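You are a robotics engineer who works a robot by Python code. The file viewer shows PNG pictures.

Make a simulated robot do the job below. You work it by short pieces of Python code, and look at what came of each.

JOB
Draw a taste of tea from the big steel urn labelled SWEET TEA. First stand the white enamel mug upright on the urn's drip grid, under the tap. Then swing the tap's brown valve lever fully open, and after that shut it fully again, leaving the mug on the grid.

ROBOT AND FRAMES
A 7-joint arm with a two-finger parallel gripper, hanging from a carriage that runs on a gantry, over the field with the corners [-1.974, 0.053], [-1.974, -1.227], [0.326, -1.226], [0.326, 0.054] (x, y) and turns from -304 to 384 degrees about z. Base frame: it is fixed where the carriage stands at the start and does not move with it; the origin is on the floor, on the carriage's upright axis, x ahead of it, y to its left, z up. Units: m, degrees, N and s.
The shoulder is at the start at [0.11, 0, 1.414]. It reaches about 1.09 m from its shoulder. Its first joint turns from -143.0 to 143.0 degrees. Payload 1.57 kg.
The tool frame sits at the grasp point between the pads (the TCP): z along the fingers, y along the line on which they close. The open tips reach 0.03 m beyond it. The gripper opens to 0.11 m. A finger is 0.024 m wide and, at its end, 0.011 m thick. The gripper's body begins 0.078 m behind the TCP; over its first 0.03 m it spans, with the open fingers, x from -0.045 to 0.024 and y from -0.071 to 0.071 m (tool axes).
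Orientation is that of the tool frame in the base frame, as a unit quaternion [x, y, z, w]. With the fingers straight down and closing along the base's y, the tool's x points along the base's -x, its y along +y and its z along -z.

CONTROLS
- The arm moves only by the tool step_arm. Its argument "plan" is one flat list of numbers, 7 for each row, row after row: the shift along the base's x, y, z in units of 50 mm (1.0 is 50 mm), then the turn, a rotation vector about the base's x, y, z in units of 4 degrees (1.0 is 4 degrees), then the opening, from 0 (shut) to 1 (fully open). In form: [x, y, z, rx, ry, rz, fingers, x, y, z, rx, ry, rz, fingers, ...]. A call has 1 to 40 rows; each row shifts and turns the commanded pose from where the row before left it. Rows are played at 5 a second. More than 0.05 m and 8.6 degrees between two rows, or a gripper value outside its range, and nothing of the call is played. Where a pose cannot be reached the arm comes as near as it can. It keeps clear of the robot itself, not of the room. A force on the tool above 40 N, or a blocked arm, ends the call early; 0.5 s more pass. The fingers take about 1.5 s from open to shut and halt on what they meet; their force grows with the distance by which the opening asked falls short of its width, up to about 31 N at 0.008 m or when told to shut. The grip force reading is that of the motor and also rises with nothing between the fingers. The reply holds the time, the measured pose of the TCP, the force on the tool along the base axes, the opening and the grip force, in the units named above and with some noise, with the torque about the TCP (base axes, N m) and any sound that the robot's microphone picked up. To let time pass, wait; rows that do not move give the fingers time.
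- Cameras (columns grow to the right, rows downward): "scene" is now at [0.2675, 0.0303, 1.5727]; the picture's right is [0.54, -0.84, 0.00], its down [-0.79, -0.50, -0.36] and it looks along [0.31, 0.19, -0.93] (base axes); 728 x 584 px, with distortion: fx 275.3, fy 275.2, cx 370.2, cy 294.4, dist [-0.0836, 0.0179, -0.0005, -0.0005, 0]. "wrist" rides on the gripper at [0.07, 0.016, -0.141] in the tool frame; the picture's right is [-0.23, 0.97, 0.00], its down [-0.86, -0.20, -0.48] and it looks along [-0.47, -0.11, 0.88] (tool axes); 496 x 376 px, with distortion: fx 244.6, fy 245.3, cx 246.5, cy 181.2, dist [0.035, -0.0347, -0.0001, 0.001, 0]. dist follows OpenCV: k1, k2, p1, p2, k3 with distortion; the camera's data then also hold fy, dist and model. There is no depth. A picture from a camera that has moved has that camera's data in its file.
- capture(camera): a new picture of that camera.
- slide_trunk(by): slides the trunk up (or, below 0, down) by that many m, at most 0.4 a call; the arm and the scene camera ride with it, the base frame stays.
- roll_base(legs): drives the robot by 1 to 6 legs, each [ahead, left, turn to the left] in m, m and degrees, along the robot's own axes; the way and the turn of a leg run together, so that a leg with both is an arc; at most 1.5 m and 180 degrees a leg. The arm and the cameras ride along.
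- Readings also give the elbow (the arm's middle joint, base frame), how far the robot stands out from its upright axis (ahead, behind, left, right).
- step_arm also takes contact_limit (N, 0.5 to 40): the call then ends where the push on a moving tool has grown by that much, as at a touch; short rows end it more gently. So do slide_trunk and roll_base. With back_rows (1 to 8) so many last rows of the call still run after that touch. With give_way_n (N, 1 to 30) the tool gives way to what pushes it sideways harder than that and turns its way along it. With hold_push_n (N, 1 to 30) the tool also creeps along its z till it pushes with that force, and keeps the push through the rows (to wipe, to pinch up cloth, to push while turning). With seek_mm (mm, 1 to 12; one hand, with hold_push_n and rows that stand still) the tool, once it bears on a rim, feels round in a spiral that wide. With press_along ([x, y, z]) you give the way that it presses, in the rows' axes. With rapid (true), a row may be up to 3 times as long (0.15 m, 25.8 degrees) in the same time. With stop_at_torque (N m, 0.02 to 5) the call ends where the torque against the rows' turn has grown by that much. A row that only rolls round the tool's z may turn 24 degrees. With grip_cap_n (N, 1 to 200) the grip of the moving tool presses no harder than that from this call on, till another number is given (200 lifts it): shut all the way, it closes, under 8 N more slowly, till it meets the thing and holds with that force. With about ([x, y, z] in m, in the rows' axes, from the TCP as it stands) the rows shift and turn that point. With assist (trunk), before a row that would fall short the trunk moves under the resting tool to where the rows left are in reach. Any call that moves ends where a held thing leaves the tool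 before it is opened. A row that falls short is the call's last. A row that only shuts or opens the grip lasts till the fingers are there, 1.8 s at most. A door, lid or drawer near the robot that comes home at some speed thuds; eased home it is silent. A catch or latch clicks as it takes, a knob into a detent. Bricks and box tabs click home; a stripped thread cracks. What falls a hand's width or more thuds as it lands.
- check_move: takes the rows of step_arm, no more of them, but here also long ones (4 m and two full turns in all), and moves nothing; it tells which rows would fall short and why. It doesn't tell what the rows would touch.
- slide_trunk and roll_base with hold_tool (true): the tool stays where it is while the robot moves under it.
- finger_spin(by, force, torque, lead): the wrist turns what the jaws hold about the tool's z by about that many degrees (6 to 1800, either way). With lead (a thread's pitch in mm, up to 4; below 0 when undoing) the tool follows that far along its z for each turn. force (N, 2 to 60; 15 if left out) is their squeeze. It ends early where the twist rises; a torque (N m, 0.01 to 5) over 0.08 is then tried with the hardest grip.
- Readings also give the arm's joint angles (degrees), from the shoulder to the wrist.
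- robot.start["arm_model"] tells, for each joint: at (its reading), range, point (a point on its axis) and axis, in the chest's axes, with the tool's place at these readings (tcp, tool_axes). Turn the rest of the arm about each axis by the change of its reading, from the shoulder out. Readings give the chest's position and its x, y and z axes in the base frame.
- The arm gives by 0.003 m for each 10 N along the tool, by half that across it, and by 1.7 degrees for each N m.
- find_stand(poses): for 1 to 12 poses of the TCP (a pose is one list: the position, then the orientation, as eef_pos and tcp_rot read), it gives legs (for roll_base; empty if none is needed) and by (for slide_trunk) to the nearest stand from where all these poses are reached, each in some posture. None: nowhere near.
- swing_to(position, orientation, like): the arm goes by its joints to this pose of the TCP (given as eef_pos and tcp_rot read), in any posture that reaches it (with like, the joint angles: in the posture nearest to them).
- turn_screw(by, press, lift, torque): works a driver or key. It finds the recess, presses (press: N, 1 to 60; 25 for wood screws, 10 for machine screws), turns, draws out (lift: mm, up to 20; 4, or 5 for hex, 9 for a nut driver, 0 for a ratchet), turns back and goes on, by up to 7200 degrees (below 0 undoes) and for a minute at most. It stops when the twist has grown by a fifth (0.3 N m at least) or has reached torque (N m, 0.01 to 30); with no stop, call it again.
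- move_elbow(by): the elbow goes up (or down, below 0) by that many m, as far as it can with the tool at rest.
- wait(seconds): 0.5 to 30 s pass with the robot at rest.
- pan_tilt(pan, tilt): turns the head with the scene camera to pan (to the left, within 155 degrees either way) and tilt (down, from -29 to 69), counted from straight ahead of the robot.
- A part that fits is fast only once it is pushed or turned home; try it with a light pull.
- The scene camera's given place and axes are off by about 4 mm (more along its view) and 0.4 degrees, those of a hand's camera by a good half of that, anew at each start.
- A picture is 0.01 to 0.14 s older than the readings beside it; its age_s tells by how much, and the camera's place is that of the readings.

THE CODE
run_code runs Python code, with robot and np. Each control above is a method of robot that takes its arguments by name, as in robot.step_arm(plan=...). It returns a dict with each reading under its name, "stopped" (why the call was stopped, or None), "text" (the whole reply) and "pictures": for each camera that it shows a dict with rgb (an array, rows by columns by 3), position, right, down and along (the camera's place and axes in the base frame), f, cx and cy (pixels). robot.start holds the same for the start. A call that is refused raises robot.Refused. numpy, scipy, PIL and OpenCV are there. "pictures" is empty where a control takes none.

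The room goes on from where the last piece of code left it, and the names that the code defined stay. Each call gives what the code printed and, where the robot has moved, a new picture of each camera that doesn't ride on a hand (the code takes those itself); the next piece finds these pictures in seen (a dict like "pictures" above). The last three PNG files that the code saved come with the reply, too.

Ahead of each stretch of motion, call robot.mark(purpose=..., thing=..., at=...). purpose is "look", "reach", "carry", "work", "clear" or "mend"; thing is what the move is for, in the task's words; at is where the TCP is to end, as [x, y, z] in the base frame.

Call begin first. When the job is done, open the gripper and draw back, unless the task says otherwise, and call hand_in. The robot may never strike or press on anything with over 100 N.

Request:
begin()

```text
The code runs in /workdir/runs/start0.
t: 0.0
eef_pos: [-0.3569, -0.4432, 1.0002]
tcp_rot: [0.001, 1.0, 0.0, 0.0]
force: [-0.1, -0.1, 0.0]
wrist_torque: [-0.05, 0.01, 0.0]
width: 0.1101
grip_force: 0.0
joint angles: [101.9, 26.6, 24.5, 8.7, 8.6, -39.3, -146.3]
elbow: [-0.1775, -0.3223, 1.2366]
trunk travel left (down, up): [-0.267, 0.328]
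robot x, y, heading: [0.0002, 0.0012, 0.1]
stands out: [0.342, 0.453, 0.123, 0.514]
chest position: [0.0004, -0.0009, 1.3275]
chest axes: [[1.0, 0.0, 0.0], [0.0, 1.0, 0.0], [0.0, 0.0, 1.0]]
head pan, tilt: [32.5, 68.8]
at 0 s; pictures: scene
```

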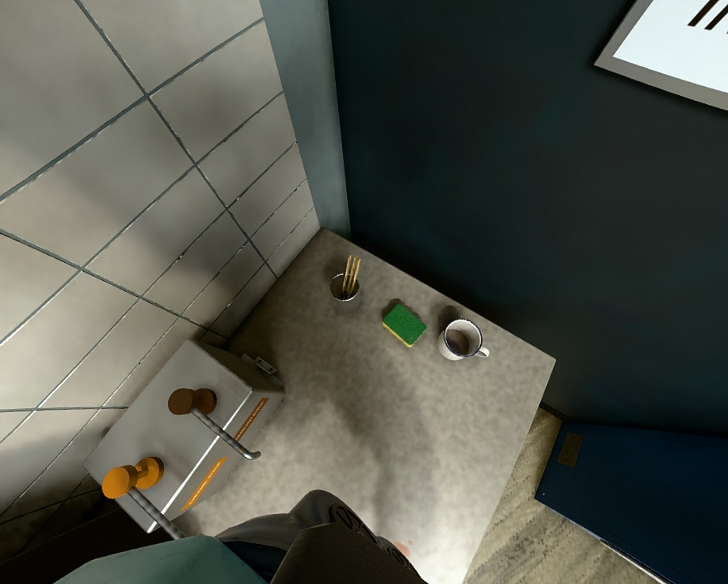

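```python
import numpy as np, cv2, json
from PIL import Image
s=robot.start
for k,v in s.items():
    if k!='pictures': print(k, v)
for k,v in s['pictures'].items():
    print(k,{a:b for a,b in v.items() if a!='rgb'})
w=robot.capture(camera='wrist')
print(w['text'])
Image.fromarray(w['pictures']['wrist']['rgb']).resize((992,752),Image.LANCZOS).save('w0.png')
Image.fromarray(s['pictures']['scene']['rgb']).resize((1456,1168),Image.LANCZOS).save('s0.png')
```

```text
stopped None
text t: 0.0
eef_pos: [-0.3569, -0.4432, 1.0002]
tcp_rot: [0.001, 1.0, 0.0, 0.0]
force: [-0.1, -0.1, 0.0]
wrist_torque: [-0.05, 0.01, 0.0]
width: 0.1101
grip_force: 0.0
joint angles: [101.9, 26.6, 24.5, 8.7, 8.6, -39.3, -146.3]
elbow: [-0.1775, -0.3223, 1.2366]
trunk travel left (down, up): [-0.267, 0.328]
robot x, y, heading: [0.0002, 0.0012, 0.1]
stands out: [0.342, 0.453, 0.123, 0.514]
chest position: [0.0004, -0.0009, 1.3275]
chest axes: [[1.0, 0.0, 0.0], [0.0, 1.0, 0.0], [0.0, 0.0, 1.0]]
head pan, tilt: [32.5, 68.8]
t 0.0
eef_pos [-0.3569, -0.4432, 1.0002]
tcp_rot [0.001, 1.0, 0.0, 0.0]
force [-0.1, -0.1, 0.0]
wrist_torque [-0.05, 0.01, 0.0]
width 0.1101
grip_force 0.0
joint angles [101.9, 26.6, 24.5, 8.7, 8.6, -39.3, -146.3]
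elbow [-0.1775, -0.3223, 1.2366]
trunk travel left (down, up) [-0.267, 0.328]
robot x, y, heading [0.0002, 0.0012, 0.1]
stands out [0.342, 0.453, 0.123, 0.514]
chest position [0.0004, -0.0009, 1.3275]
chest axes [[1.0, 0.0, 0.0], [0.0, 1.0, 0.0], [0.0, 0.0, 1.0]]
head pan, tilt [32.5, 68.8]
arm_model {'at': [101.89, 26.64, 24.47, 8.72, 8.61, -39.31, -146.33], 'range': [[-141.0, 141.0], [-24.0, 37.0], [-36.0, 36.0], [-17.0, 37.0], [-164.0, 164.0], [-39.0, 39.0], [-172.0, 172.0]], 'point': [[0.11, 0.0, 0.085], [0.0932, -0.0797, -0.0972], [0.0416, -0.194, -0.119], [-0.1784, -0.3234, -0.0906], [-0.2263, -0.3554, -0.06], [-0.3573, -0.4426, -0.0956], [-0.3573, -0.4426, -0.1556]], 'axis': [[0.0, 0.0, -1.0], [-2.9356, 0.618, 0.0], [0.0722, 0.3428, -1.9691], [-1.9595, 3.4469, 0.5283], [-0.7353, -0.4898, 0.4685], [-1.6635, 2.4965, -0.0007], [0.0001, -0.0002, -1.0]], 'slides': [False, False, False, False, False, False, False], 'tcp': [-0.3573, -0.4427, -0.3286], 'tool_axes': [[-1.0, -0.0001, -0.0001], [-0.0001, 1.0, -0.0002], [0.0001, -0.0002, -1.0]]}
scene {'position': array([0.2675, 0.0303, 1.5727]), 'right': array([ 0.5377, -0.8431,  0.    ]), 'down': array([-0.7858, -0.5012, -0.3624]), 'along': array([ 0.3055,  0.1948, -0.932 ]), 'f': 275.3, 'cx': 370.2, 'cy': 294.4, 'fy': 275.2, 'dist': array([-0.0836,  0.0179, -0.0005, -0.0005,  0.    ]), 'model': 'radial', 'age_s': 0.021}
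wrist {'position': array([-0.4278, -0.426 ,  1.1418]), 'right': array([2.274e-01, 9.738e-01, 6.000e-04]), 'down': array([ 0.8543, -0.1998,  0.4798]), 'along': array([ 0.4673, -0.1086, -0.8774]), 'f': 244.6, 'cx': 246.5, 'cy': 181.2, 'fy': 245.3, 'dist': array([ 0.035 , -0.0347, -0.0001,  0.001 ,  0.    ]), 'model': 'radial', 'age_s': 0.028}
taken
at 0 s; pictures: w0.png, s0.png
```

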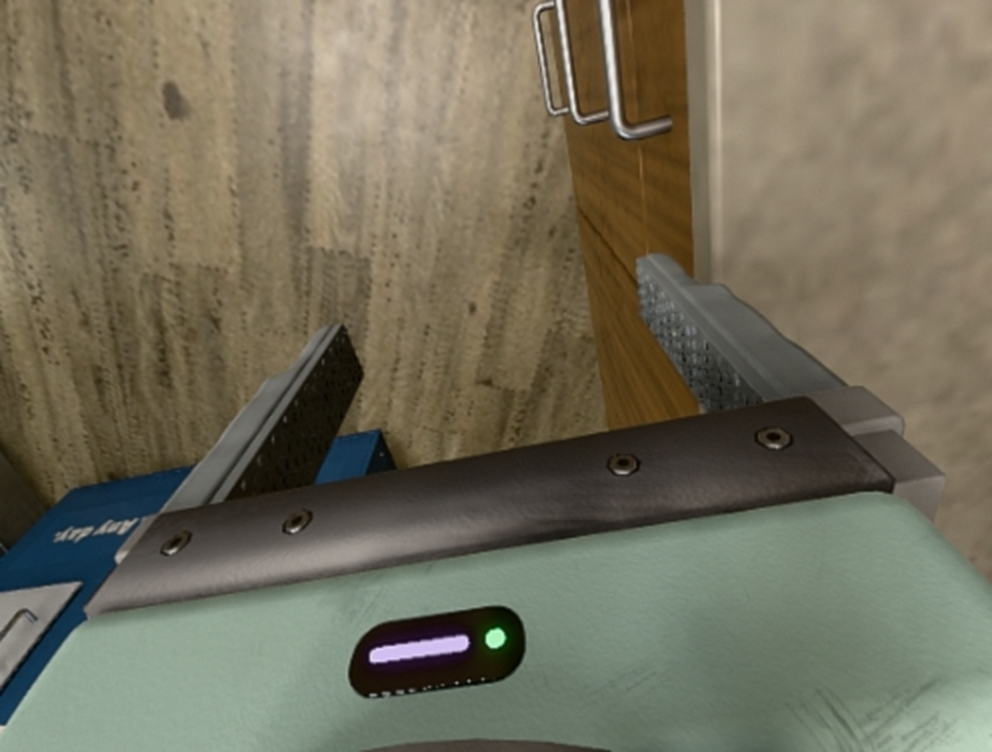

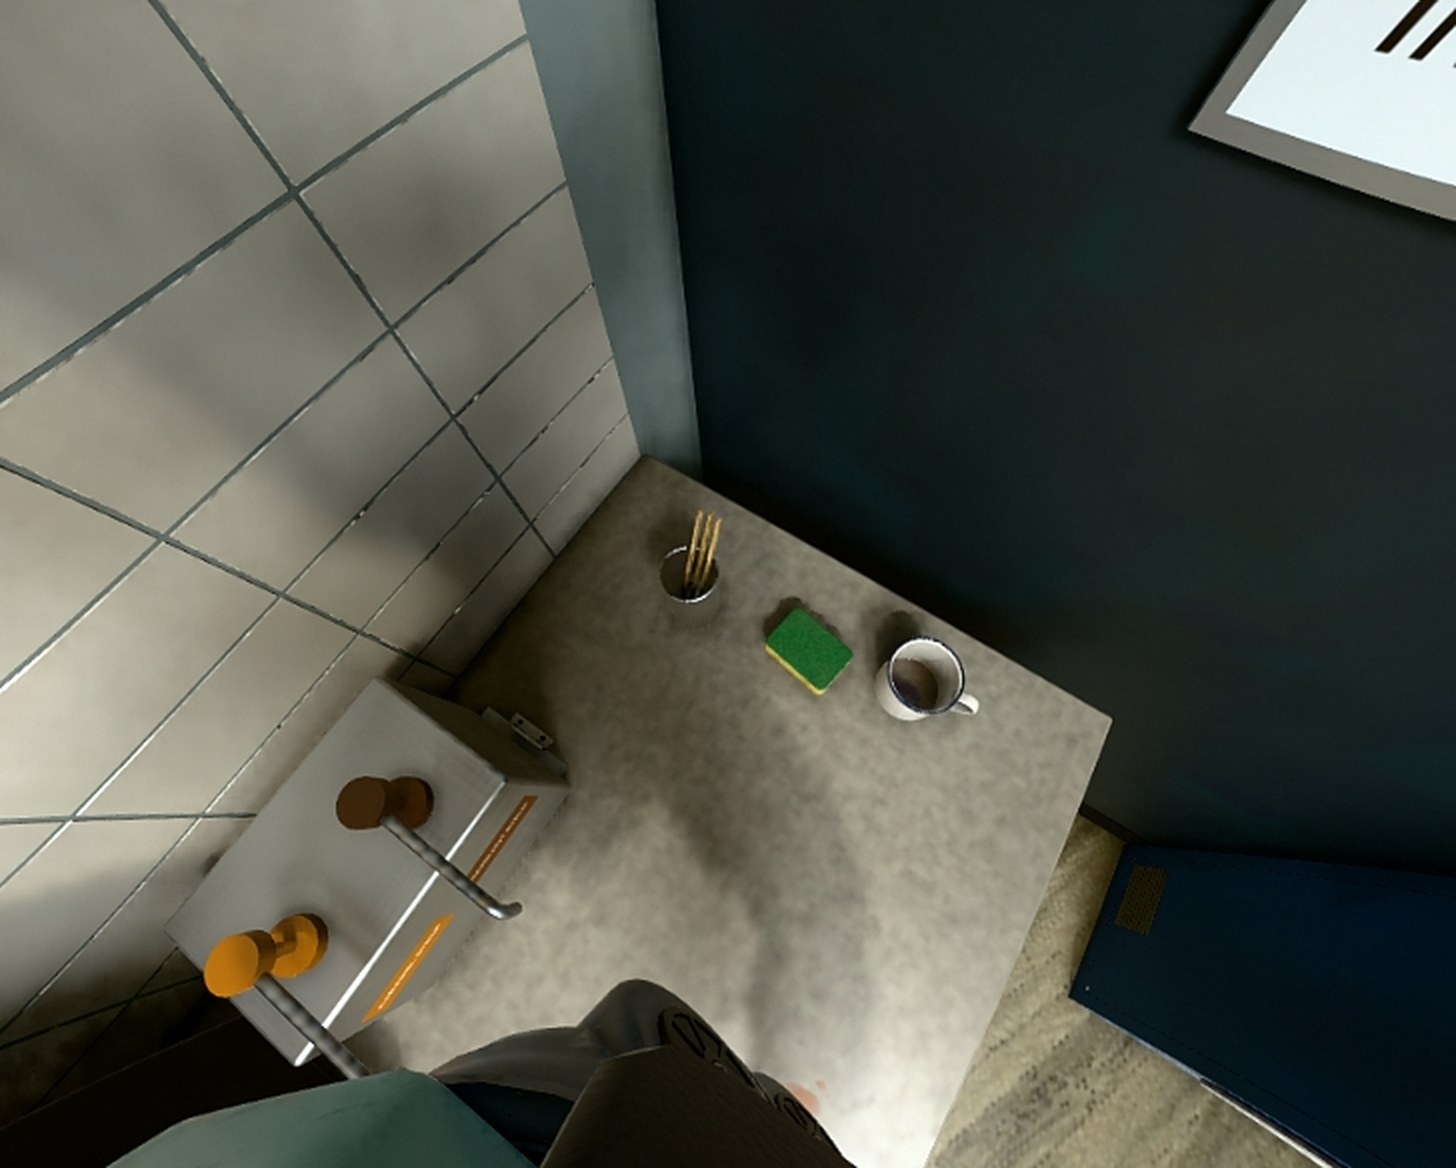

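```python
from scipy.spatial.transform import Rotation as R
np.set_printoptions(precision=4,suppress=True,linewidth=160)
def Kof(p): return np.array([[p['f'],0,p['cx']],[0,p.get('fy',p['f']),p['cy']],[0,0,1.]])
def Rof(p): return np.stack([p['right'],p['down'],p['along']],1)
def ray(p,u,v):
    n=cv2.undistortPointsIter(np.array([[[u,v]]],float),Kof(p),np.array(p['dist'],float),None,None,(3,100,1e-10))[0,0]
    d=Rof(p)@np.array([n[0],n[1],1]); return d/np.linalg.norm(d)
def onz(p,u,v,z):
    d=ray(p,u,v); o=np.array(p['position']); return o+d*(z-o[2])/d[2]
def onplane(p,u,v,ax,val):
    d=ray(p,u,v); o=np.array(p['position']); return o+d*(val-o[ax])/d[ax]
def proj(p,X):
    X=np.atleast_2d(np.array(X,float)); c=(X-np.array(p['position']))@Rof(p)
    return cv2.projectPoints(c,np.zeros(3),np.zeros(3),Kof(p),np.array(p['dist'],float))[0][:,0]
def tri(obs):
    A=np.zeros((3,3));b=np.zeros(3)
    for p,u,v in obs:
        d=ray(p,u,v);M=np.eye(3)-np.outer(d,d);A+=M;b+=M@np.array(p['position'])
    X=np.linalg.solve(A,b)
    return X,[ (proj(p,X)[0]-[u,v]).round(1) for p,u,v in obs]
def crop(p,box,sc,name,gamma=1.0,pts=None,grid=10,lines=None):
    x0,y0,x1,y1=box
    im=p['rgb'][y0:y1,x0:x1].astype(np.float32)/255
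    im=(np.clip(im,0,1)**gamma*255).astype(np.uint8)
    im=cv2.resize(im,None,fx=sc,fy=sc,interpolation=cv2.INTER_CUBIC)
    T=lambda q:(int(round((q[0]-x0+0.5)*sc-0.5)),int(round((q[1]-y0+0.5)*sc-0.5)))
    if grid:
        for x in range((x0//grid+1)*grid,x1,grid):
            X=T((x,0))[0]; cv2.line(im,(X,0),(X,8),(255,255,0),1); cv2.putText(im,str(x),(X-12,20),0,0.38,(255,255,0),1)
        for y in range((y0//grid+1)*grid,y1,grid):
            Y=T((0,y))[1]; cv2.line(im,(0,Y),(8,Y),(255,255,0),1); cv2.putText(im,str(y),(10,Y+4),0,0.38,(255,255,0),1)
    if pts is not None:
        for q in proj(p,pts): cv2.circle(im,T(q),1,(255,0,0),-1)
    if lines is not None:
        for L in lines:
            q=proj(p,L)
            for a,b in zip(q[:-1],q[1:]): cv2.line(im,T(a),T(b),(0,255,0),1)
    Image.fromarray(im).save(name)
S0=s['pictures']['scene']; W0=w['pictures']['wrist']
robot.mark(purpose='look',thing='steel urn labelled SWEET TEA',at=s['eef_pos'])
r=robot.pan_tilt(pan=150,tilt=40)
print(r['text'])
```

```text
t: 2.4
eef_pos: [-0.3569, -0.4432, 1.0002]
tcp_rot: [0.001, 1.0, 0.0, 0.0]
force: [0.1, 0.2, -0.3]
wrist_torque: [0.03, 0.01, 0.02]
width: 0.1101
grip_force: 0.1
joint angles: [101.9, 26.6, 24.5, 8.7, 8.6, -39.3, -146.3]
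elbow: [-0.1775, -0.3223, 1.2366]
trunk travel left (down, up): [-0.267, 0.328]
robot x, y, heading: [0.0002, 0.0012, 0.1]
stands out: [0.29, 0.453, 0.13, 0.514]
chest position: [0.0004, -0.0009, 1.3275]
chest axes: [[1.0, 0.0, 0.0], [0.0, 1.0, 0.0], [0.0, 0.0, 1.0]]
head pan, tilt: [149.9, 40.0]
at 2 s; pictures: scene
```

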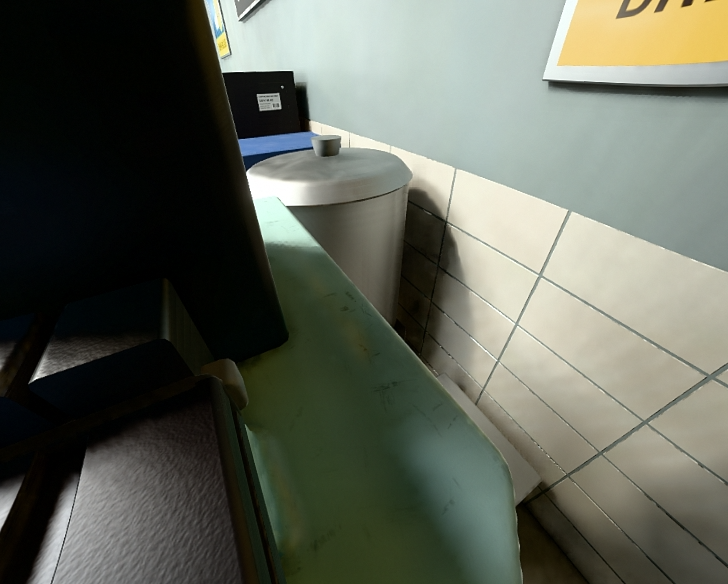

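```python
S1=seen['scene']
print({a:b for a,b in S1.items() if a!='rgb'})
for z in (0.8,0.85,0.9,0.95):
    print(z,'corner back',onz(S0,322,228,z),'front',onz(S0,555,360,z),onz(S0,463,583,z),'mug',onz(S0,456,346,z), 'wrist edge',onz(W0,354,50,z),onz(W0,356,130,z))
print('blue',onz(S0,535,498,0),onz(S0,564,423,0),onz(S0,541,406,0), ray(S0,668,583), ray(S0,727,436))
print('blue in wrist',onz(W0,190,215,0),onz(W0,35,245,0))
for z in (1.3,1.35,1.4,1.45): print(z,onz(S1,327,150,z),onz(S1,412,178,z),onz(S1,247,178,z))
```

```text
{'position': array([0.1456, 0.0431, 1.6092]), 'right': array([0.5008, 0.8655, 0.    ]), 'down': array([ 0.5561, -0.3218, -0.7663]), 'along': array([-0.6633,  0.3838, -0.6425]), 'f': 275.3, 'cx': 370.2, 'cy': 294.4, 'fy': 275.2, 'dist': array([-0.0836,  0.0179, -0.0005, -0.0005,  0.    ]), 'model': 'radial', 'age_s': 0.015}
0.8 corner back [0.6352 0.4562 0.8   ] front [ 0.6353 -0.3634  0.8   ] [ 0.0397 -0.3661  0.8   ] mug [ 0.5192 -0.098   0.8   ] wrist edge [-0.3934 -0.2989  0.8   ] [-0.2908 -0.2981  0.8   ]
0.85 corner back [0.6114 0.4286 0.85  ] front [ 0.6115 -0.3379  0.85  ] [ 0.0544 -0.3405  0.85  ] mug [ 0.5029 -0.0897  0.85  ] wrist edge [-0.3985 -0.3175  0.85  ] [-0.3109 -0.3168  0.85  ]
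0.9 corner back [0.5876 0.4011 0.9   ] front [ 0.5877 -0.3124  0.9   ] [ 0.0692 -0.3148  0.9   ] mug [ 0.4866 -0.0814  0.9   ] wrist edge [-0.4035 -0.3361  0.9   ] [-0.3309 -0.3355  0.9   ]
0.95 corner back [0.5638 0.3735 0.95  ] front [ 0.5639 -0.287   0.95  ] [ 0.0839 -0.2892  0.95  ] mug [ 0.4703 -0.0731  0.95  ] wrist edge [-0.4085 -0.3547  0.95  ] [-0.3509 -0.3542  0.95  ]
blue [ 0.3017 -0.932   0.    ] [ 0.7165 -0.9365  0.    ] [ 0.7324 -0.7896  0.    ] [ 0.0189 -0.7184 -0.6953] [ 0.3415 -0.7084 -0.6177]
blue in wrist [ 0.3212 -0.9334  0.    ] [ 0.3187 -1.9412  0.    ]
1.3 [-1.2515  0.6029  1.3   ] [-0.6692  0.6908  1.3   ] [-0.9933  0.1683  1.3   ]
1.35 [-1.0256  0.5124  1.35  ] [-0.5375  0.5861  1.35  ] [-0.8091  0.1481  1.35  ]
1.4 [-0.7997  0.4219  1.4   ] [-0.4057  0.4814  1.4   ] [-0.6249  0.1278  1.4   ]
1.45 [-0.5738  0.3313  1.45  ] [-0.2739  0.3766  1.45  ] [-0.4408  0.1076  1.45  ]
at 2 s; pictures: none, as the robot has not moved
```

```python
def leg_to(cur,goal):
    x,y,h=cur; X,Y,H=goal
    th=np.radians(H-h); c,s_=np.cos(np.radians(h)),np.sin(np.radians(h))
    d=np.array([c*(X-x)+s_*(Y-y),-s_*(X-x)+c*(Y-y)])
    if abs(th)>1e-6:
        V=np.array([[np.sin(th),-(1-np.cos(th))],[1-np.cos(th),np.sin(th)]])/th
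        d=np.linalg.solve(V,d)
    return [float(d[0]),float(d[1]),float(H-h)]
l1=leg_to(r['robot x, y, heading'],(-0.12,-0.35,20)); l2=leg_to((-0.12,-0.35,20),(-0.35,-0.70,90))
print(l1,l2)
robot.mark(purpose='look',thing='steel urn labelled SWEET TEA',at=[0.093,-1.057,1.0])
r=robot.roll_base(legs=[l1,l2]); print(r['text'])
r=robot.pan_tilt(pan=-10,tilt=42); print(r['text'])
```

```text
[-0.18054880017627806, -0.3264738152087854, 19.9] [-0.4458410950977334, -0.013149459735580609, 70.0]
t: 7.8
eef_pos: [0.0707, -1.0611, 0.9999]
tcp_rot: [-0.687, 0.726, 0.001, 0.0]
force: [-0.3, 0.4, 0.9]
wrist_torque: [0.0, -0.02, 0.05]
width: 0.1101
grip_force: 0.0
joint angles: [101.9, 26.6, 24.5, 8.7, 8.6, -39.3, -146.3]
elbow: [-0.04, -0.8738, 1.2378]
trunk travel left (down, up): [-0.267, 0.328]
robot x, y, heading: [-0.3503, -0.6823, 87.0]
stands out: [0.29, 0.453, 0.13, 0.514]
chest position: [-0.3515, -0.6807, 1.3281]
chest axes: [[0.0551, 0.9985, 0.0], [-0.9985, 0.0551, 0.0], [0.0, 0.0, 1.0]]
head pan, tilt: [149.9, 40.0]
cut short: leg 2
t: 10.6
eef_pos: [0.0708, -1.0611, 0.9998]
tcp_rot: [-0.688, 0.726, 0.0, 0.0]
force: [0.8, 0.0, -0.7]
wrist_torque: [0.04, 0.0, 0.0]
width: 0.1101
grip_force: 0.0
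joint angles: [101.9, 26.6, 24.5, 8.7, 8.6, -39.3, -146.3]
elbow: [-0.04, -0.8738, 1.2378]
trunk travel left (down, up): [-0.267, 0.328]
robot x, y, heading: [-0.3503, -0.6825, 87.1]
stands out: [0.336, 0.453, 0.1, 0.514]
chest position: [-0.3515, -0.6809, 1.3281]
chest axes: [[0.0548, 0.9985, 0.0], [-0.9985, 0.0548, 0.0], [0.0, 0.0, 1.0]]
head pan, tilt: [-9.9, 42.1]
at 11 s; pictures: scene
```

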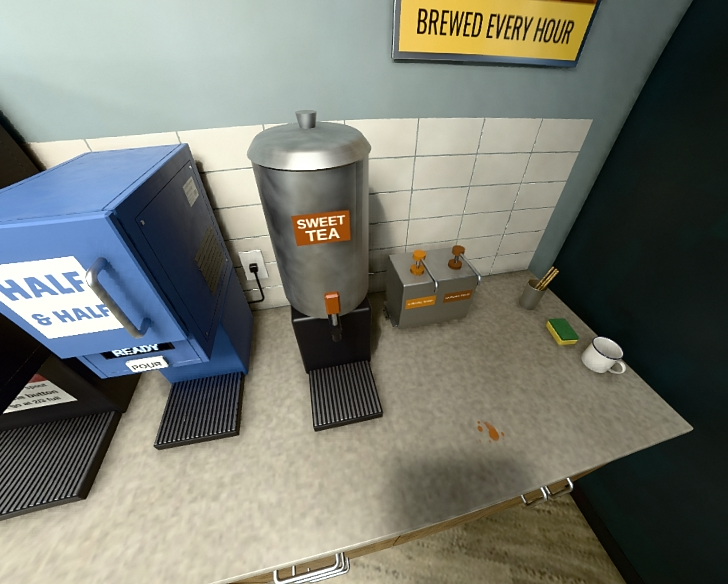

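```python
def avgcap(cam,n=6):
    ps=[robot.capture(camera=cam)['pictures'][cam] for _ in range(n)]
    p=dict(ps[-1]); p['rgb']=np.mean([q['rgb'].astype(float) for q in ps],0).round().astype(np.uint8)
    for k in ('position','right','down','along'): p[k]=np.mean([q[k] for q in ps],0)
    return p
S2=avgcap('scene',4)
print({a:b for a,b in S2.items() if a!='rgb'})
crop(S2,(280,270,400,440),7,'a.png',gamma=0.6)
crop(S2,(570,325,640,385),14,'b.png')
crop(S0,(425,305,500,375),14,'c.png')
print(tri([(S0,555.5,360),(S2,693,429)]))
```

```text
{'position': array([-0.321 , -0.3785,  1.6061]), 'right': array([ 0.9742, -0.2258,  0.    ]), 'down': array([-0.1513, -0.6529, -0.7421]), 'along': array([ 0.1676,  0.723 , -0.6702]), 'f': 275.3, 'cx': 370.2, 'cy': 294.4, 'fy': 275.2, 'dist': array([-0.0836,  0.0179, -0.0005, -0.0005,  0.    ]), 'model': 'radial', 'age_s': 0.021}
(array([ 0.601 , -0.3272,  0.874 ]), [array([0.1, 0. ]), array([-0.1, -0. ])])
at 11 s; pictures: a.png, b.png, c.png
```

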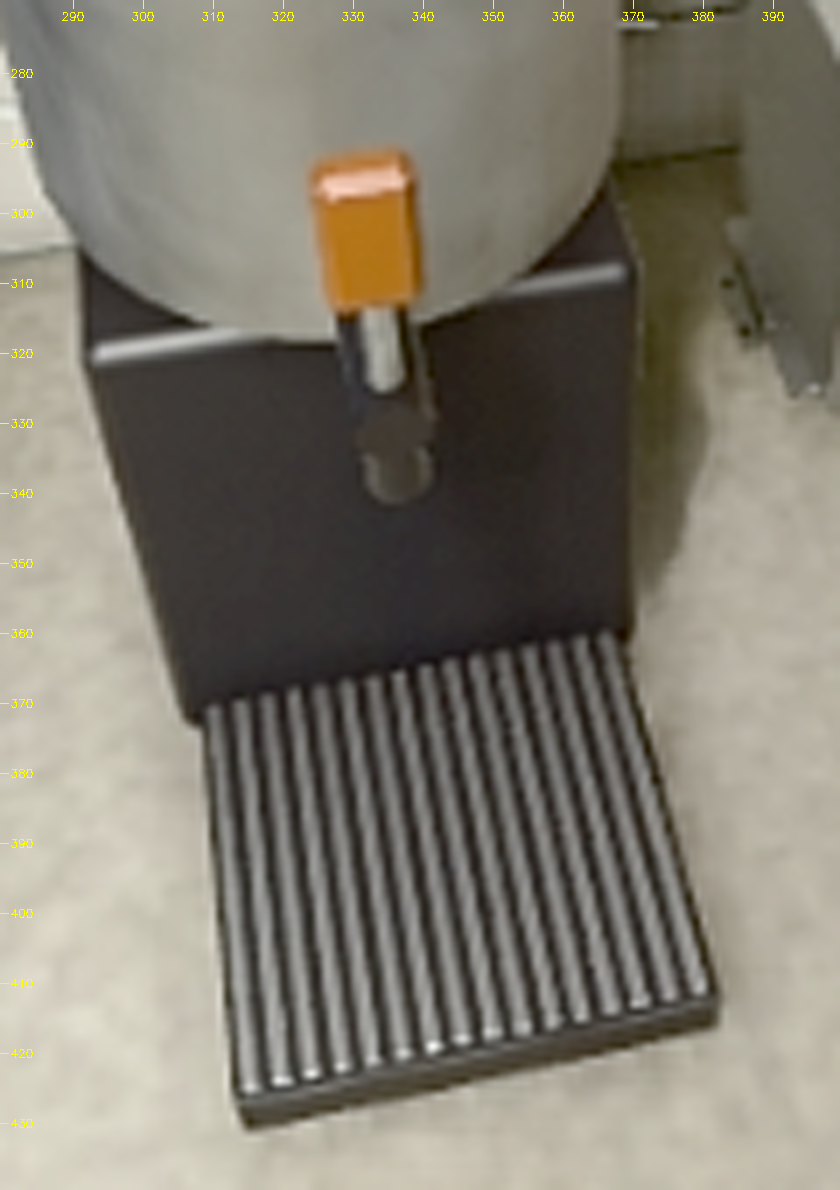

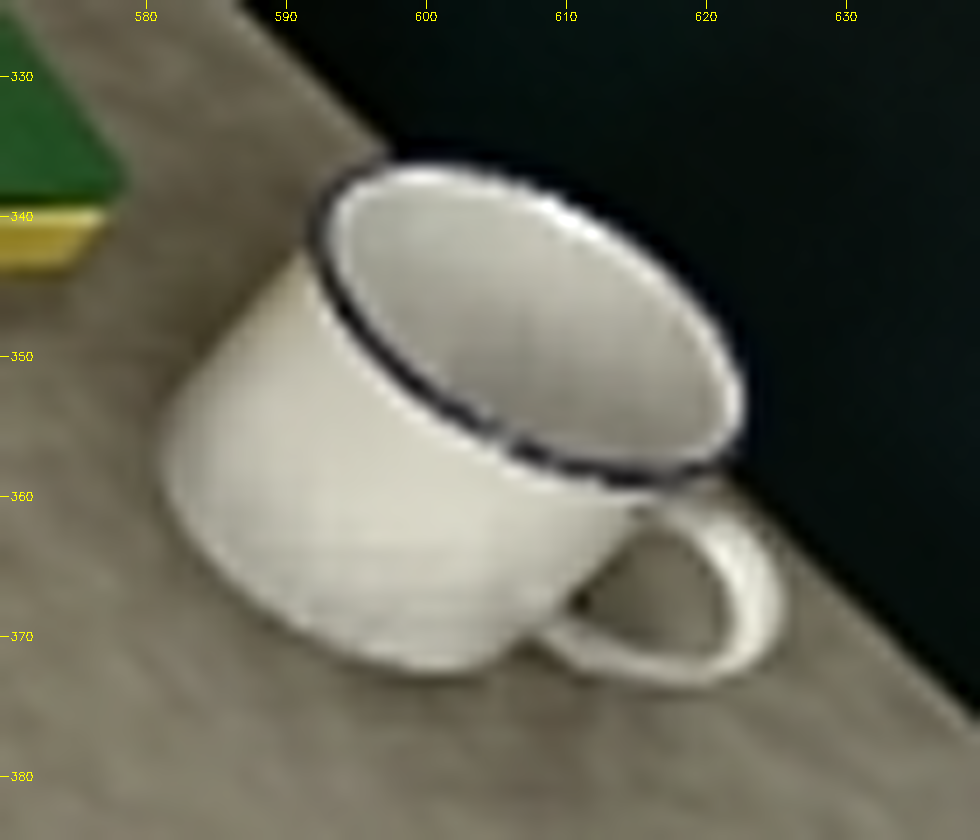

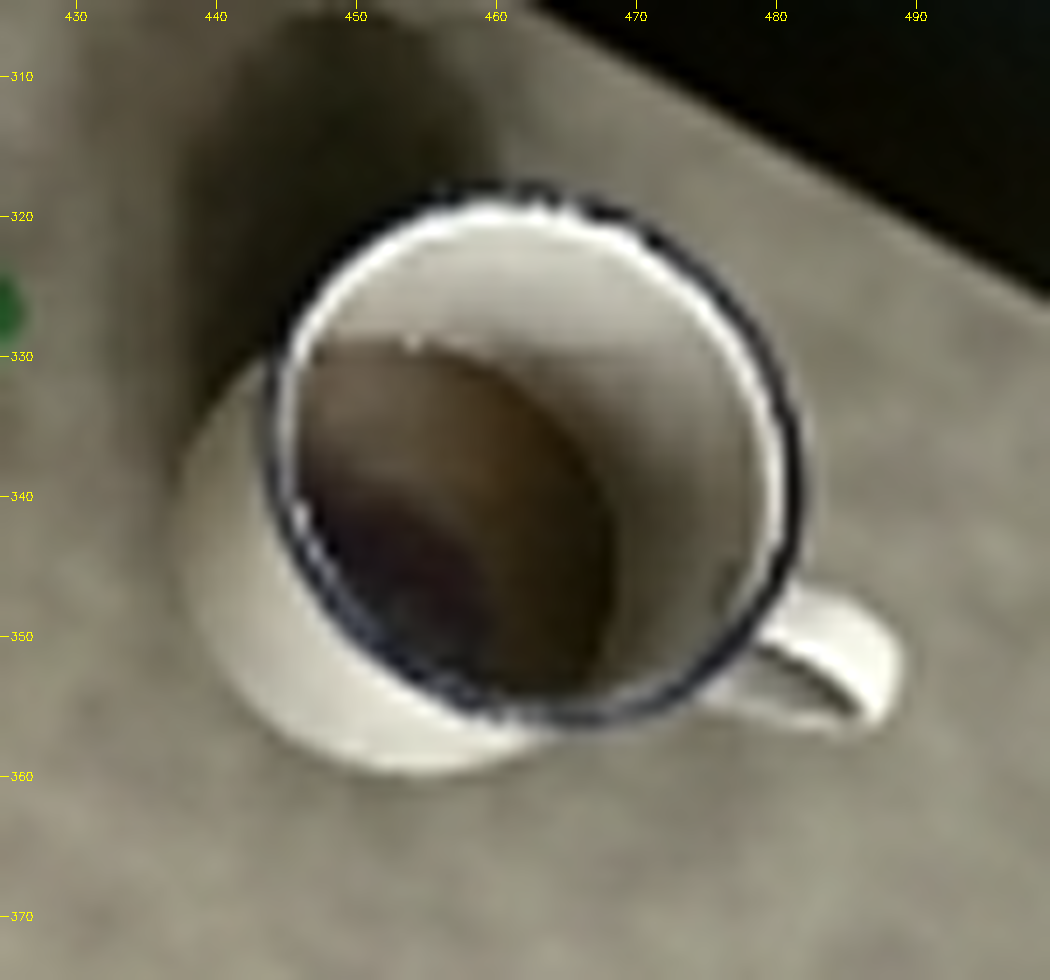

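```python
from scipy.optimize import least_squares
def uncrop(box,sc,pts): return [((x+0.5)/sc-0.5+box[0],(y+0.5)/sc-0.5+box[1]) for x,y in pts]
rim0=uncrop((425,305),14,[(510,192),(650,235),(745,335),(793,470),(770,600),(680,695),(580,720),(460,695),(350,620),(283,510),(270,400),(310,290),(400,218)])
rim2=uncrop((570,325),14,[(318,240),(345,310),(420,390),(540,455),(650,480),(725,455),(752,390),(700,290),(600,205),(430,158),(350,180)])
bot0=uncrop((425,305),14,[(178,520),(190,620),(250,715),(340,763),(420,775),(500,762)])
bot2=uncrop((570,325),14,[(162,470),(190,540),(260,612),(350,660),(440,677),(490,662)])
def res(x):
    o=[]
    for p,pts in ((S0,rim0),(S2,rim2)):
        for u,v in pts: o.append(np.linalg.norm(onz(p,u,v,x[2])[:2]-x[:2])-x[3])
    return o
f=least_squares(res,[0.49,-0.09,0.95,0.045]); print(f.x,np.array(f.fun)*1000)
for p,pts in ((S0,bot0),(S2,bot2)):
    print([round(np.linalg.norm(onz(p,u,v,0.878)[:2]-f.x[:2]),4) for u,v in pts])
h0=uncrop((425,305),14,[(885,680),(780,610)]);h2=uncrop((570,325),14,[(765,610),(665,505)])
for a,b in zip(h0,h2): print('handle',tri([(S0,*a),(S2,*b)]))
for q in uncrop((570,325),14,[(540,630),(600,675),(700,685),(765,650),(782,600),(760,540),(710,505),(660,500)]): print(onplane(S2,*q,0,0.492))
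print('grid')
B=(280,270)
for q in uncrop(B,7,[(246,1131),(717,1024),(190,726),(634,640)]): print(onz(S2,*q,0.875))
for q in uncrop(B,7,[(238,1100),(718,995),(203,707),(622,630)]): print(onz(S2,*q,0.893))
```

```text
[ 0.4956 -0.0756  0.9566  0.0438] [ 0.2828 -0.1358 -1.2732 -0.6598  0.2246  0.7724  0.1684 -0.8306 -0.7038 -0.2385  0.106   0.3117 -0.1762  0.2672  0.4815  0.8515  0.0434  0.5702 -0.5544
 -0.2465  0.2387  2.1015 -0.5148 -1.0865]
[np.float64(0.0408), np.float64(0.0419), np.float64(0.043), np.float64(0.042), np.float64(0.0417), np.float64(0.0421)]
[np.float64(0.0391), np.float64(0.0405), np.float64(0.0418), np.float64(0.0421), np.float64(0.0422), np.float64(0.0411)]
handle (array([ 0.4975, -0.1454,  0.9425]), [array([0.1, 0. ]), array([-0.1, -0. ])])
handle (array([ 0.4952, -0.122 ,  0.9474]), [array([-1. ,  0.2]), array([1. , 0.2])])
[ 0.492  -0.1213  0.9013]
[ 0.492  -0.1354  0.9047]
[ 0.492  -0.1493  0.922 ]
[ 0.492  -0.1525  0.9401]
[ 0.492  -0.1479  0.9519]
[ 0.492  -0.1374  0.9586]
[ 0.492  -0.1266  0.956 ]
[ 0.492  -0.1195  0.948 ]
grid
[-0.398  -0.0736  0.875 ]
[-0.2174 -0.0725  0.875 ]
[-0.4064  0.1056  0.875 ]
[-0.2088  0.1064  0.875 ]
[-0.398  -0.0691  0.893 ]
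[-0.2167 -0.0691  0.893 ]
[-0.3982  0.1019  0.893 ]
[-0.2155  0.1007  0.893 ]
at 11 s; pictures: none, as the robot has not moved
```

```python
AM=s['arm_model']
q0=np.array(AM['at']);PT=np.array(AM['point']);AX=np.array(AM['axis']);RG=np.array(AM['range'])
def fk(q,chest,head):
    Rr=np.eye(3);t=np.zeros(3);pts=[]
    for i in range(7):
        pts.append(Rr@PT[i]+t)
        Ri=R.from_rotvec(AX[i]*np.radians(q[i]-q0[i])).as_matrix()
        t=t+Rr@(PT[i]-Ri@PT[i]);Rr=Rr@Ri
    C=R.from_euler('z',head,degrees=True).as_matrix()
    return C@(Rr@np.array(AM['tcp'])+t)+chest, C@Rr@np.array(AM['tool_axes']).T, (C@np.array(pts).T).T+chest
def ori(p,yaw=0):
    p=np.radians(p)
    M=np.stack([[0,np.sin(p),np.cos(p)],[1,0,0],[0,np.cos(p),-np.sin(p)]],1)
    return R.from_euler('z',yaw,degrees=True)*R.from_matrix(M)
def ik(P,Ro,chest,head,qs,wt=0.02):
    mid=RG.mean(1);hw=(RG[:,1]-RG[:,0])/2
    def e(q):
        p,M,_=fk(q,chest,head)
        return np.r_[(p-P)*10,(R.from_matrix(M)*Ro.inv()).as_rotvec()*3,wt*((q-mid)/hw)]
    f=least_squares(e,np.clip(qs,RG[:,0]+.1,RG[:,1]-.1),bounds=(RG[:,0],RG[:,1]))
    return f.x,np.linalg.norm(f.fun[:6])
print(fk(r['joint angles'],np.array(r['chest position']),86.9)[0],r['eef_pos'])
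MUG=np.array([0.4956,-0.0756]); 
poses={'pre':([0.4956,-0.22,1.0],ori(28)),'grasp':([0.4956,-0.0756,0.925],ori(28)),'mid':([0.1,-0.12,0.99],ori(28)),'preplace':([-0.307,-0.1,0.97],ori(28)),'place':([-0.307,0.04,0.94],ori(28)),'lev0':([-0.307,0.04,1.19],ori(45)),'lev1':([-0.307,-0.03,1.13],ori(-20))}
rng=np.random.default_rng(0)
for ch in ([0.08,-0.70,1.328],[0.08,-0.78,1.328]):
    print(ch)
    for k,(P,Ro) in poses.items():
        sols=[]
        for i in range(12):
            q,e=ik(np.array(P),Ro,np.array(ch),90,rng.uniform(RG[:,0],RG[:,1]))
            if e<0.01 and not any(np.abs(q-a).max()<8 for a in sols): sols.append(q)
        for q in sols: print(' ',k,q.round(0),fk(q,np.array(ch),90)[2][3].round(2))
```

```text
[ 0.0701 -1.0617  0.9983] [0.0708, -1.0611, 0.9998]
[0.08, -0.7, 1.328]
  pre [126.  24. -34.  -7.  63. -14.  72.] [ 0.45 -0.6   1.22]
  pre [  37.    7.   19.   24. -107.   21.  -34.] [ 0.37 -0.51  0.95]
  pre [  85.   31.  -26.  -17.  -46.   15. -158.] [ 0.42 -0.39  1.31]
  grasp [  21.    8.   16.   16. -106.   15.  -53.] [ 0.33 -0.39  0.95]
  grasp [ 55.  11.   4.  25.  55. -29. 146.] [ 0.39 -0.45  0.95]
  grasp [ 93.  21. -21.  -3.  64. -12.  74.] [ 0.47 -0.47  1.14]
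  grasp [ 31.  26.  23. -17.  97. -23.  17.] [ 0.46 -0.37  1.23]
  mid [ -16.    1.   26.   31. -164.   22.   45.] [ 0.25 -0.38  0.96]
  preplace [-25.   8. -19.  18. 104.  18.  47.] [-0.15 -0.4   0.97]
  preplace [ -54.   12.  -17.   28.  -77.  -28. -159.] [-0.24 -0.49  0.99]
  place [ -37.   15.  -15.   19.  -65.  -24. -140.] [-0.21 -0.36  1.02]
  place [-24.  15.  -9.   9. 112.  14.  68.] [-0.12 -0.26  1.02]
  place [-81.  22.  18.  -3. -67. -11. -78.] [-0.29 -0.35  1.15]
  lev0 [-31.  26.  -5.   7. 149.  24.  41.] [-0.17 -0.21  1.21]
  lev0 [ -69.   26.   20.   19.  -17.  -39. -160.] [-0.23 -0.27  1.22]
  lev0 [ -70.   37.   16.   -1.  -39.  -22. -139.] [-0.22 -0.31  1.41]
  lev1 [-29.  11. -11.  21.  75.  10.  73.] [-0.13 -0.33  0.96]
  lev1 [ -58.   12.   -5.   20. -107.  -18. -106.] [-0.22 -0.42  0.96]
  lev1 [ -28.   26.  -25.  -17. -110.  -38.  -18.] [-0.24 -0.34  1.23]
  lev1 [-114.    8.   33.    2.  -70.  -19.  -49.] [-0.23 -0.45  1.05]
[0.08, -0.78, 1.328]
  pre [ 90.   7. -36.  27.  -9. -39. 106.] [ 0.29 -0.46  1.06]
  pre [  29.    8.   19.   21. -110.   19.  -37.] [ 0.37 -0.52  0.96]
  pre [-75. -24.  28.   0.  47.  16. -79.] [ 0.29 -0.49  1.09]
  pre [110.  25. -30.  -5.  65. -13.  77.] [ 0.46 -0.61  1.22]
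  pre [  59.   31.  -11.  -17.  -50.   15. -158.] [ 0.42 -0.39  1.31]
  pre [ 26.  30.  35. -17.  73. -22.  25.] [ 0.44 -0.52  1.29]
  grasp [ 73.  22. -13.  -1.  64. -13.  84.] [ 0.46 -0.47  1.14]
  grasp [  19.   13.   12.   11. -108.   14.  -63.] [ 0.31 -0.39  0.99]
  grasp [ 52.  14.  -0.  21.  44. -27. 139.] [ 0.39 -0.46  0.99]
  mid [ 13.   5. -18.  26. 164.  19. -24.] [ 0.01 -0.43  0.93]
  mid [ -16.    4.   20.   27. -164.   20.   30.] [ 0.21 -0.42  0.94]
  mid [-125.  -13.   27.  -12.  -10.   15.  -35.] [-0.02 -0.46  0.98]
  mid [109.  -7. -36.  -8.  31.  10.  37.] [ 0.21 -0.49  1.02]
  preplace [-21.  12. -15.  14. 109.  17.  55.] [-0.13 -0.4   0.99]
  preplace [ -45.   13.  -15.   24.  -68.  -27. -154.] [-0.23 -0.49  1.  ]
  preplace [-23.  27. -27. -12. -87. -22. -41.] [-0.22 -0.41  1.25]
  place [ -47.   22.   -1.    4.  -61.  -17. -103.] [-0.23 -0.35  1.13]
  place [-45.  20.  10.   0. 113.   7.  88.] [-0.14 -0.29  1.11]
  lev1 [-26.  15.  -8.  16.  69.  10.  88.] [-0.12 -0.35  1.01]
  lev1 [ -58.   14.    2.   14. -106.  -18.  -85.] [-0.21 -0.43  0.99]
at 11 s; pictures: none, as the robot has not moved
```

```python
def ikn(P,Ro,chest,head,qs,wt=0.01):
    sc=np.linalg.norm(AX,axis=1);qs=np.array(qs,float)
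    def e(q):
        p,M,_=fk(q,chest,head)
        return np.r_[(p-P)*10,(R.from_matrix(M)*Ro.inv()).as_rotvec()*3,wt*np.radians(q-qs)*sc]
    f=least_squares(e,np.clip(qs,RG[:,0]+.1,RG[:,1]-.1),bounds=(RG[:,0],RG[:,1]))
    return f.x,np.linalg.norm(f.fun[:6])
chA=np.array([0.05,-0.78,1.328]);Ppre=np.array([0.4956,-0.23,1.02])
ch=np.array(r['chest position']);qn=np.array(r['joint angles'])
cands=[]
for qs in ([72,17,-7,18,55,-30,120],[45,13,5,22,-120,25,-40]):
    q,e=ikn(Ppre,ori(28),chA,90,qs); print(q.round(1),e,fk(q,chA,90)[2][3])
    qg,e=ikn(np.r_[MUG,0.925],ori(28),chA,90,q); print(' grasp',qg.round(1),e,fk(qg,chA,90)[2][3])
    cands.append(q)
    for a in np.linspace(0,1,9):
        p,M,pts=fk(qn+(q-qn)*a,ch,86.9); print('   ',p.round(3),M[:,2].round(2),'wrist',pts[5].round(2),'elbow',pts[3].round(2))
```

```text
[ 74.3  12.9  -6.5  28.4  50.3 -37.4 149.1] 9.311725916363911e-05 [ 0.3861 -0.5452  0.9802]
 grasp [ 56.9  15.2  -2.8  17.8  43.7 -25.4 131.3] 0.0001731007046993329 [ 0.3777 -0.4598  1.0118]
    [ 0.07  -1.062  0.998] [-0.  0. -1.] wrist [ 0.07 -1.06  1.23] elbow [-0.04 -0.88  1.24]
    [ 0.179 -0.999  0.984] [ 0.09 -0.04 -1.  ] wrist [ 0.16 -0.99  1.22] elbow [ 0.01 -0.84  1.2 ]
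    [ 0.271 -0.901  0.967] [ 0.19 -0.02 -0.98] wrist [ 0.23 -0.9   1.2 ] elbow [ 0.04 -0.79  1.17]
    [ 0.334 -0.775  0.951] [ 0.28  0.07 -0.96] wrist [ 0.27 -0.79  1.17] elbow [ 0.06 -0.74  1.13]
    [ 0.359 -0.632  0.94 ] [ 0.33  0.22 -0.92] wrist [ 0.28 -0.68  1.15] elbow [ 0.07 -0.68  1.1 ]
    [ 0.346 -0.486  0.939] [ 0.34  0.4  -0.85] wrist [ 0.27 -0.58  1.14] elbow [ 0.07 -0.63  1.06]
    [ 0.297 -0.351  0.952] [ 0.28  0.59 -0.76] wrist [ 0.23 -0.49  1.13] elbow [ 0.06 -0.57  1.03]
    [ 0.219 -0.238  0.979] [ 0.18  0.75 -0.63] wrist [ 0.18 -0.41  1.13] elbow [ 0.03 -0.51  1.  ]
    [ 0.123 -0.156  1.02 ] [ 0.05  0.88 -0.47] wrist [ 0.11 -0.36  1.13] elbow [-0.   -0.46  0.98]
[  43.8   12.4    6.5   20.  -126.    23.7  -42.5] 9.58869127600217e-06 [ 0.3529 -0.4743  0.9733]
 grasp [  35.    14.8    2.     9.2 -120.6   13.6  -69.1] 0.00013545587992503186 [ 0.3068 -0.3799  1.0047]
    [ 0.07  -1.062  0.998] [-0.  0. -1.] wrist [ 0.07 -1.06  1.23] elbow [-0.04 -0.88  1.24]
    [ 0.141 -1.121  1.01 ] [ 0.02 -0.52 -0.85] wrist [ 0.14 -1.    1.21] elbow [ 0.01 -0.82  1.21]
    [ 0.244 -1.123  1.084] [ 0.23 -0.85 -0.47] wrist [ 0.19 -0.93  1.19] elbow [ 0.05 -0.76  1.17]
    [ 0.358 -1.031  1.182] [ 0.56 -0.83 -0.  ] wrist [ 0.23 -0.84  1.18] elbow [ 0.07 -0.69  1.14]
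    [ 0.44  -0.845  1.256] [ 0.82 -0.45  0.36] wrist [ 0.25 -0.74  1.17] elbow [ 0.08 -0.62  1.1 ]
    [ 0.452 -0.607  1.273] [0.87 0.13 0.47] wrist [ 0.25 -0.64  1.16] elbow [ 0.07 -0.56  1.07]
    [ 0.385 -0.383  1.226] [0.69 0.66 0.31] wrist [ 0.22 -0.54  1.15] elbow [ 0.05 -0.49  1.04]
    [ 0.263 -0.225  1.131] [ 0.36  0.93 -0.05] wrist [ 0.18 -0.44  1.14] elbow [ 0.01 -0.44  1.  ]
    [ 0.123 -0.156  1.02 ] [ 0.05  0.88 -0.47] wrist [ 0.11 -0.36  1.13] elbow [-0.03 -0.39  0.97]
at 11 s; pictures: none, as the robot has not moved
```

```python
def rows_from(Ps,Rs,gs):
    out=[]
    for i in range(1,len(Ps)):
        out+=list((np.array(Ps[i])-Ps[i-1])/0.05)+list((Rs[i]*Rs[i-1].inv()).as_rotvec(degrees=True)/4)+[float(gs[i] if np.ndim(gs) else gs)]
    return [float(x) for x in out]
def ease(n,k=3):
    v=np.ones(n)
    for i in range(min(k,n//2)):
        v[i]=v[-1-i]=(i+1)/(k+1)
    return np.r_[0,np.cumsum(v)/v.sum()]
def rowmax(pl):
    a=np.array(pl).reshape(-1,7); return len(a),(np.linalg.norm(a[:,:3],axis=1).max()*0.05).round(4),(np.linalg.norm(a[:,3:6],axis=1).max()*4).round(2)
for chA in ([0.05,-0.78,1.328],[0.0,-0.82,1.328],[0.02,-0.80,1.328]):
    chA=np.array(chA);print(chA)
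    q=[62,18,-5,16,50,-27,125]
    for P in ([0.4956,-0.22,1.0],np.r_[MUG,0.925]):
        q,e=ikn(np.array(P),ori(27),chA,90,q); print(q.round(1),round(e,4),fk(q,chA,90)[2][3])
P0=np.array(r['eef_pos']);R0=R.from_quat(r['tcp_rot'])
P1=np.array([0.4956,-0.22,1.0])-chA+ch; print(P1)
yaw0=(R0*ori(90).inv()).as_rotvec(degrees=True);print(yaw0)
u=ease(30)
Ps=[P0+(P1-P0)*a+np.array([0,0,0.03*np.sin(np.pi*a)]) for a in u]
Rs=[ori(90-63*a**1.3,yaw0[2]*(1-a)) for a in u];Rs[0]=R0
pl=rows_from(Ps,Rs,1.0);print(rowmax(pl))
q=qn
for P,Ro in list(zip(Ps,Rs)):
    q,e=ikn(P,Ro,ch,86.9,q);print(P.round(2),q.round(0),round(e,3),fk(q,ch,86.9)[2][3].round(2))
print(robot.check_move(plan=pl)['text'])
```

```text
[ 0.05  -0.78   1.328]
[ 70.8  12.6  -3.   27.7  54.1 -35.1 148.4] 0.0001 [ 0.3862 -0.5544  0.9709]
[ 55.5  15.1  -1.2  17.8  46.8 -25.  130.9] 0.0002 [ 0.3795 -0.4629  1.0094]
[ 0.    -0.82   1.328]
[ 70.2  15.3  -4.   22.2  49.4 -32.  137.9] 0.0001 [ 0.3634 -0.5702  1.0139]
[ 43.3  20.4   8.4   5.6  69.  -19.4 100.6] 0.2122 [ 0.3661 -0.4668  1.1062]
[ 0.02  -0.8    1.328]
[ 70.5  14.   -3.4  24.8  51.6 -33.5 142.6] 0.0001 [ 0.3719 -0.5625  0.9929]
[ 48.   19.2   5.4   8.5  63.6 -20.7 108.3] 0.0014 [ 0.3852 -0.4611  1.0806]
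[ 0.1241 -0.1009  1.0001]
[ -0.      -0.     176.9212]
(30, np.float64(0.0358), np.float64(7.19))
[ 0.07 -1.06  1.  ] [ 102.   27.   25.    8.    8.  -39. -147.] 0.0 [-0.04 -0.88  1.24]
[ 0.07 -1.05  1.  ] [  98.   27.   26.    8.    8.  -39. -146.] 0.0 [-0.04 -0.87  1.24]
[ 0.07 -1.03  1.  ] [  92.   27.   30.    8.    8.  -38. -143.] 0.0 [-0.03 -0.84  1.25]
[ 0.07 -1.01  1.01] [  84.   27.   34.    7.    8.  -38. -139.] 0.0 [-0.03 -0.81  1.26]
[ 0.08 -0.97  1.01] [  76.   30.   36.    4.   -3.  -34. -132.] 0.0 [-0.02 -0.78  1.29]
[ 0.08 -0.94  1.01] [  71.   34.   36.    0.  -16.  -31. -121.] 0.0 [-0.02 -0.75  1.33]
[ 0.08 -0.9   1.01] [  66.   37.   36.   -2.  -25.  -29. -107.] 0.0 [-0.02 -0.73  1.36]
[ 0.08 -0.87  1.02] [ 62.  37.  36.  -2. -28. -29. -95.] 0.087 [-0.01 -0.71  1.36]
[ 0.08 -0.83  1.02] [ 57.  37.  36.  -3. -31. -30. -84.] 0.153 [ 0.   -0.68  1.36]
[ 0.09 -0.79  1.02] [ 53.  37.  36.  -3. -32. -31. -73.] 0.186 [ 0.01 -0.65  1.36]
[ 0.09 -0.76  1.02] [ 48.  37.  36.  -3. -33. -32. -62.] 0.187 [ 0.01 -0.62  1.36]
[ 0.09 -0.72  1.03] [ 44.  37.  36.  -3. -33. -33. -52.] 0.162 [ 0.02 -0.6   1.36]
[ 0.09 -0.69  1.03] [ 41.  37.  36.  -3. -33. -34. -42.] 0.116 [ 0.02 -0.57  1.36]
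[ 0.09 -0.65  1.03] [ 37.  37.  36.  -3. -31. -35. -33.] 0.055 [ 0.02 -0.55  1.36]
[ 0.1  -0.62  1.03] [ 35.  37.  36.  -2. -29. -36. -24.] 0.0 [ 0.02 -0.54  1.36]
[ 0.1  -0.58  1.03] [ 35.  36.  35.  -2. -23. -38. -16.] 0.0 [ 0.02 -0.52  1.35]
[ 0.1  -0.55  1.03] [ 35.  35.  34.  -2. -17. -39.  -7.] 0.0 [ 0.03 -0.51  1.34]
[ 0.1  -0.51  1.03] [ 38.  35.  31.  -3. -11. -39.   3.] 0.0 [ 0.04 -0.51  1.35]
[ 0.1  -0.47  1.03] [ 40.  34.  29.  -3.  -4. -39.  13.] 0.0 [ 0.05 -0.5   1.34]
[ 0.11 -0.44  1.03] [ 41.  34.  28.  -3.   3. -39.  21.] 0.0 [ 0.05 -0.5   1.34]
[ 0.11 -0.4   1.03] [ 40.  33.  28.  -3.  10. -39.  29.] 0.0 [ 0.05 -0.49  1.33]
[ 0.11 -0.37  1.02] [ 39.  33.  29.  -3.  16. -38.  36.] 0.0 [ 0.05 -0.49  1.32]
[ 0.11 -0.33  1.02] [ 38.  32.  29.  -4.  23. -37.  42.] 0.0 [ 0.05 -0.48  1.32]
[ 0.11 -0.3   1.02] [ 36.  32.  30.  -4.  29. -36.  47.] 0.0 [ 0.05 -0.47  1.31]
[ 0.12 -0.26  1.02] [ 34.  31.  31.  -5.  36. -34.  51.] 0.0 [ 0.04 -0.46  1.3 ]
[ 0.12 -0.23  1.01] [ 31.  31.  32.  -6.  42. -32.  54.] 0.0 [ 0.04 -0.45  1.3 ]
[ 0.12 -0.19  1.01] [ 27.  30.  33.  -7.  49. -30.  54.] 0.0 [ 0.03 -0.44  1.29]
[ 0.12 -0.15  1.01] [ 24.  29.  34.  -8.  58. -29.  54.] 0.0 [ 0.02 -0.42  1.28]
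[ 0.12 -0.13  1.  ] [ 20.  28.  35.  -9.  65. -27.  52.] 0.0 [ 0.01 -0.41  1.27]
[ 0.12 -0.11  1.  ] [ 18.  28.  36.  -9.  71. -26.  51.] 0.0 [ 0.   -0.39  1.27]
[ 0.12 -0.1   1.  ] [ 17.  28.  36. -10.  74. -26.  50.] 0.0 [ 0.   -0.39  1.26]
would fall short: row 4, 5, 6, 7, 8, 9, 10, 11, 12, 13, 14, 15, 16, 17, 18, 19, 20, 21, 22, 23, 24, 25, 26, 27, 28, 29, 30 (row 4: joint 3, 6 at its end (1 is at the shoulder); short by 0.027 m and 5.0 degrees; another posture of the arm reaches the last pose; with assist the robot looks for a place from which the rows are in reach)
at 11 s; pictures: scene
```

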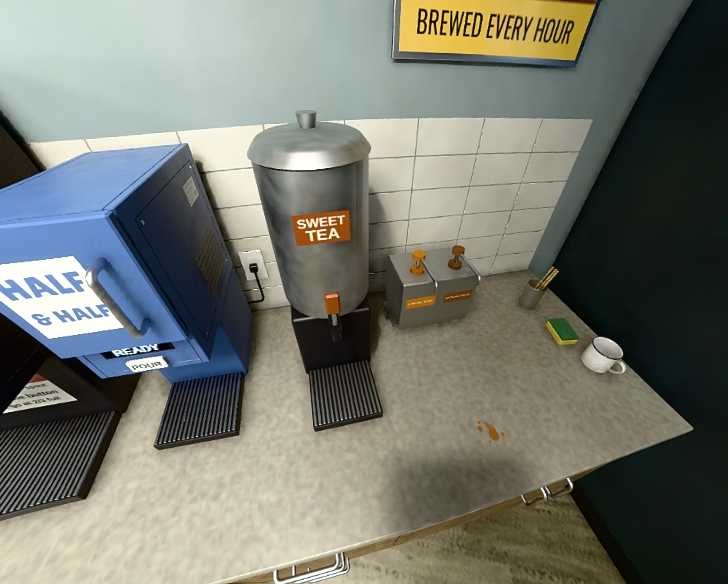

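```python
W1=avgcap('wrist',2)
crop(W1,(0,0,496,376),2,'a.png',grid=20,lines=[[[0.31,-0.933,z] for z in np.linspace(0,0.75,20)]])
print({a:b for a,b in W1.items() if a!='rgb'})
from scipy.interpolate import CubicSpline, PchipInterpolator
def spl(pts,u):
    pts=np.array(pts,float);d=np.r_[0,np.cumsum(np.linalg.norm(np.diff(pts,axis=0),axis=1))]
    return PchipInterpolator(d/d[-1],pts)(u)
chA=np.array([0.04,-0.79,1.328])
P1=np.array([0.4956,-0.22,1.0])-chA+ch; print(P1)
u=ease(30)
for via in ([[0.125,-0.96,0.99],[0.18,-0.85,0.98],[0.26,-0.6,0.975],[0.22,-0.33,0.985]],[[0.115,-0.96,0.985],[0.165,-0.85,0.97],[0.24,-0.6,0.97],[0.2,-0.33,0.985]]):
    Ps=spl([P0]+via+[P1],u)
    Rs=[ori(90-63*a**1.5,yaw0[2]*(1-a)) for a in u];Rs[0]=R0
    Rs=[R.from_euler('x',63*a**1.3,degrees=True)*ori(90,yaw0[2]*(1-a)) for a in u];Rs[0]=R0
    pl=rows_from(Ps,Rs,1.0);print(rowmax(pl))
    print(robot.check_move(plan=pl)['text'])
```

```text
{'position': array([ 0.0501, -1.1309,  1.1416]), 'right': array([-0.9597,  0.2811,  0.    ]), 'down': array([0.2466, 0.842 , 0.4798]), 'along': array([ 0.1349,  0.4605, -0.8774]), 'f': 244.6, 'cx': 246.5, 'cy': 181.2, 'fy': 245.3, 'dist': array([ 0.035 , -0.0347, -0.0001,  0.001 ,  0.    ]), 'model': 'radial', 'age_s': 0.028}
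[ 0.1041 -0.1109  1.0001]
(30, np.float64(0.039), np.float64(7.19))
would fall short: row 18, 19, 20, 21, 23, 24, 25, 26, 27, 28, 29 (row 18: joint 2, 3 at its end (1 is at the shoulder); short by 0.011 m and 2.0 degrees; another posture of the arm reaches the last pose; with assist the robot looks for a place from which the rows are in reach)
(30, np.float64(0.0383), np.float64(7.19))
would fall short: row 16, 17, 18, 19, 20, 21, 23, 24, 25, 26, 28, 30 (row 16: joint 2, 3 at its end (1 is at the shoulder); short by 0.038 m and 7.0 degrees; another posture of the arm reaches the last pose; with assist the robot looks for a place from which the rows are in reach)
at 11 s; pictures: scene, a.png
```

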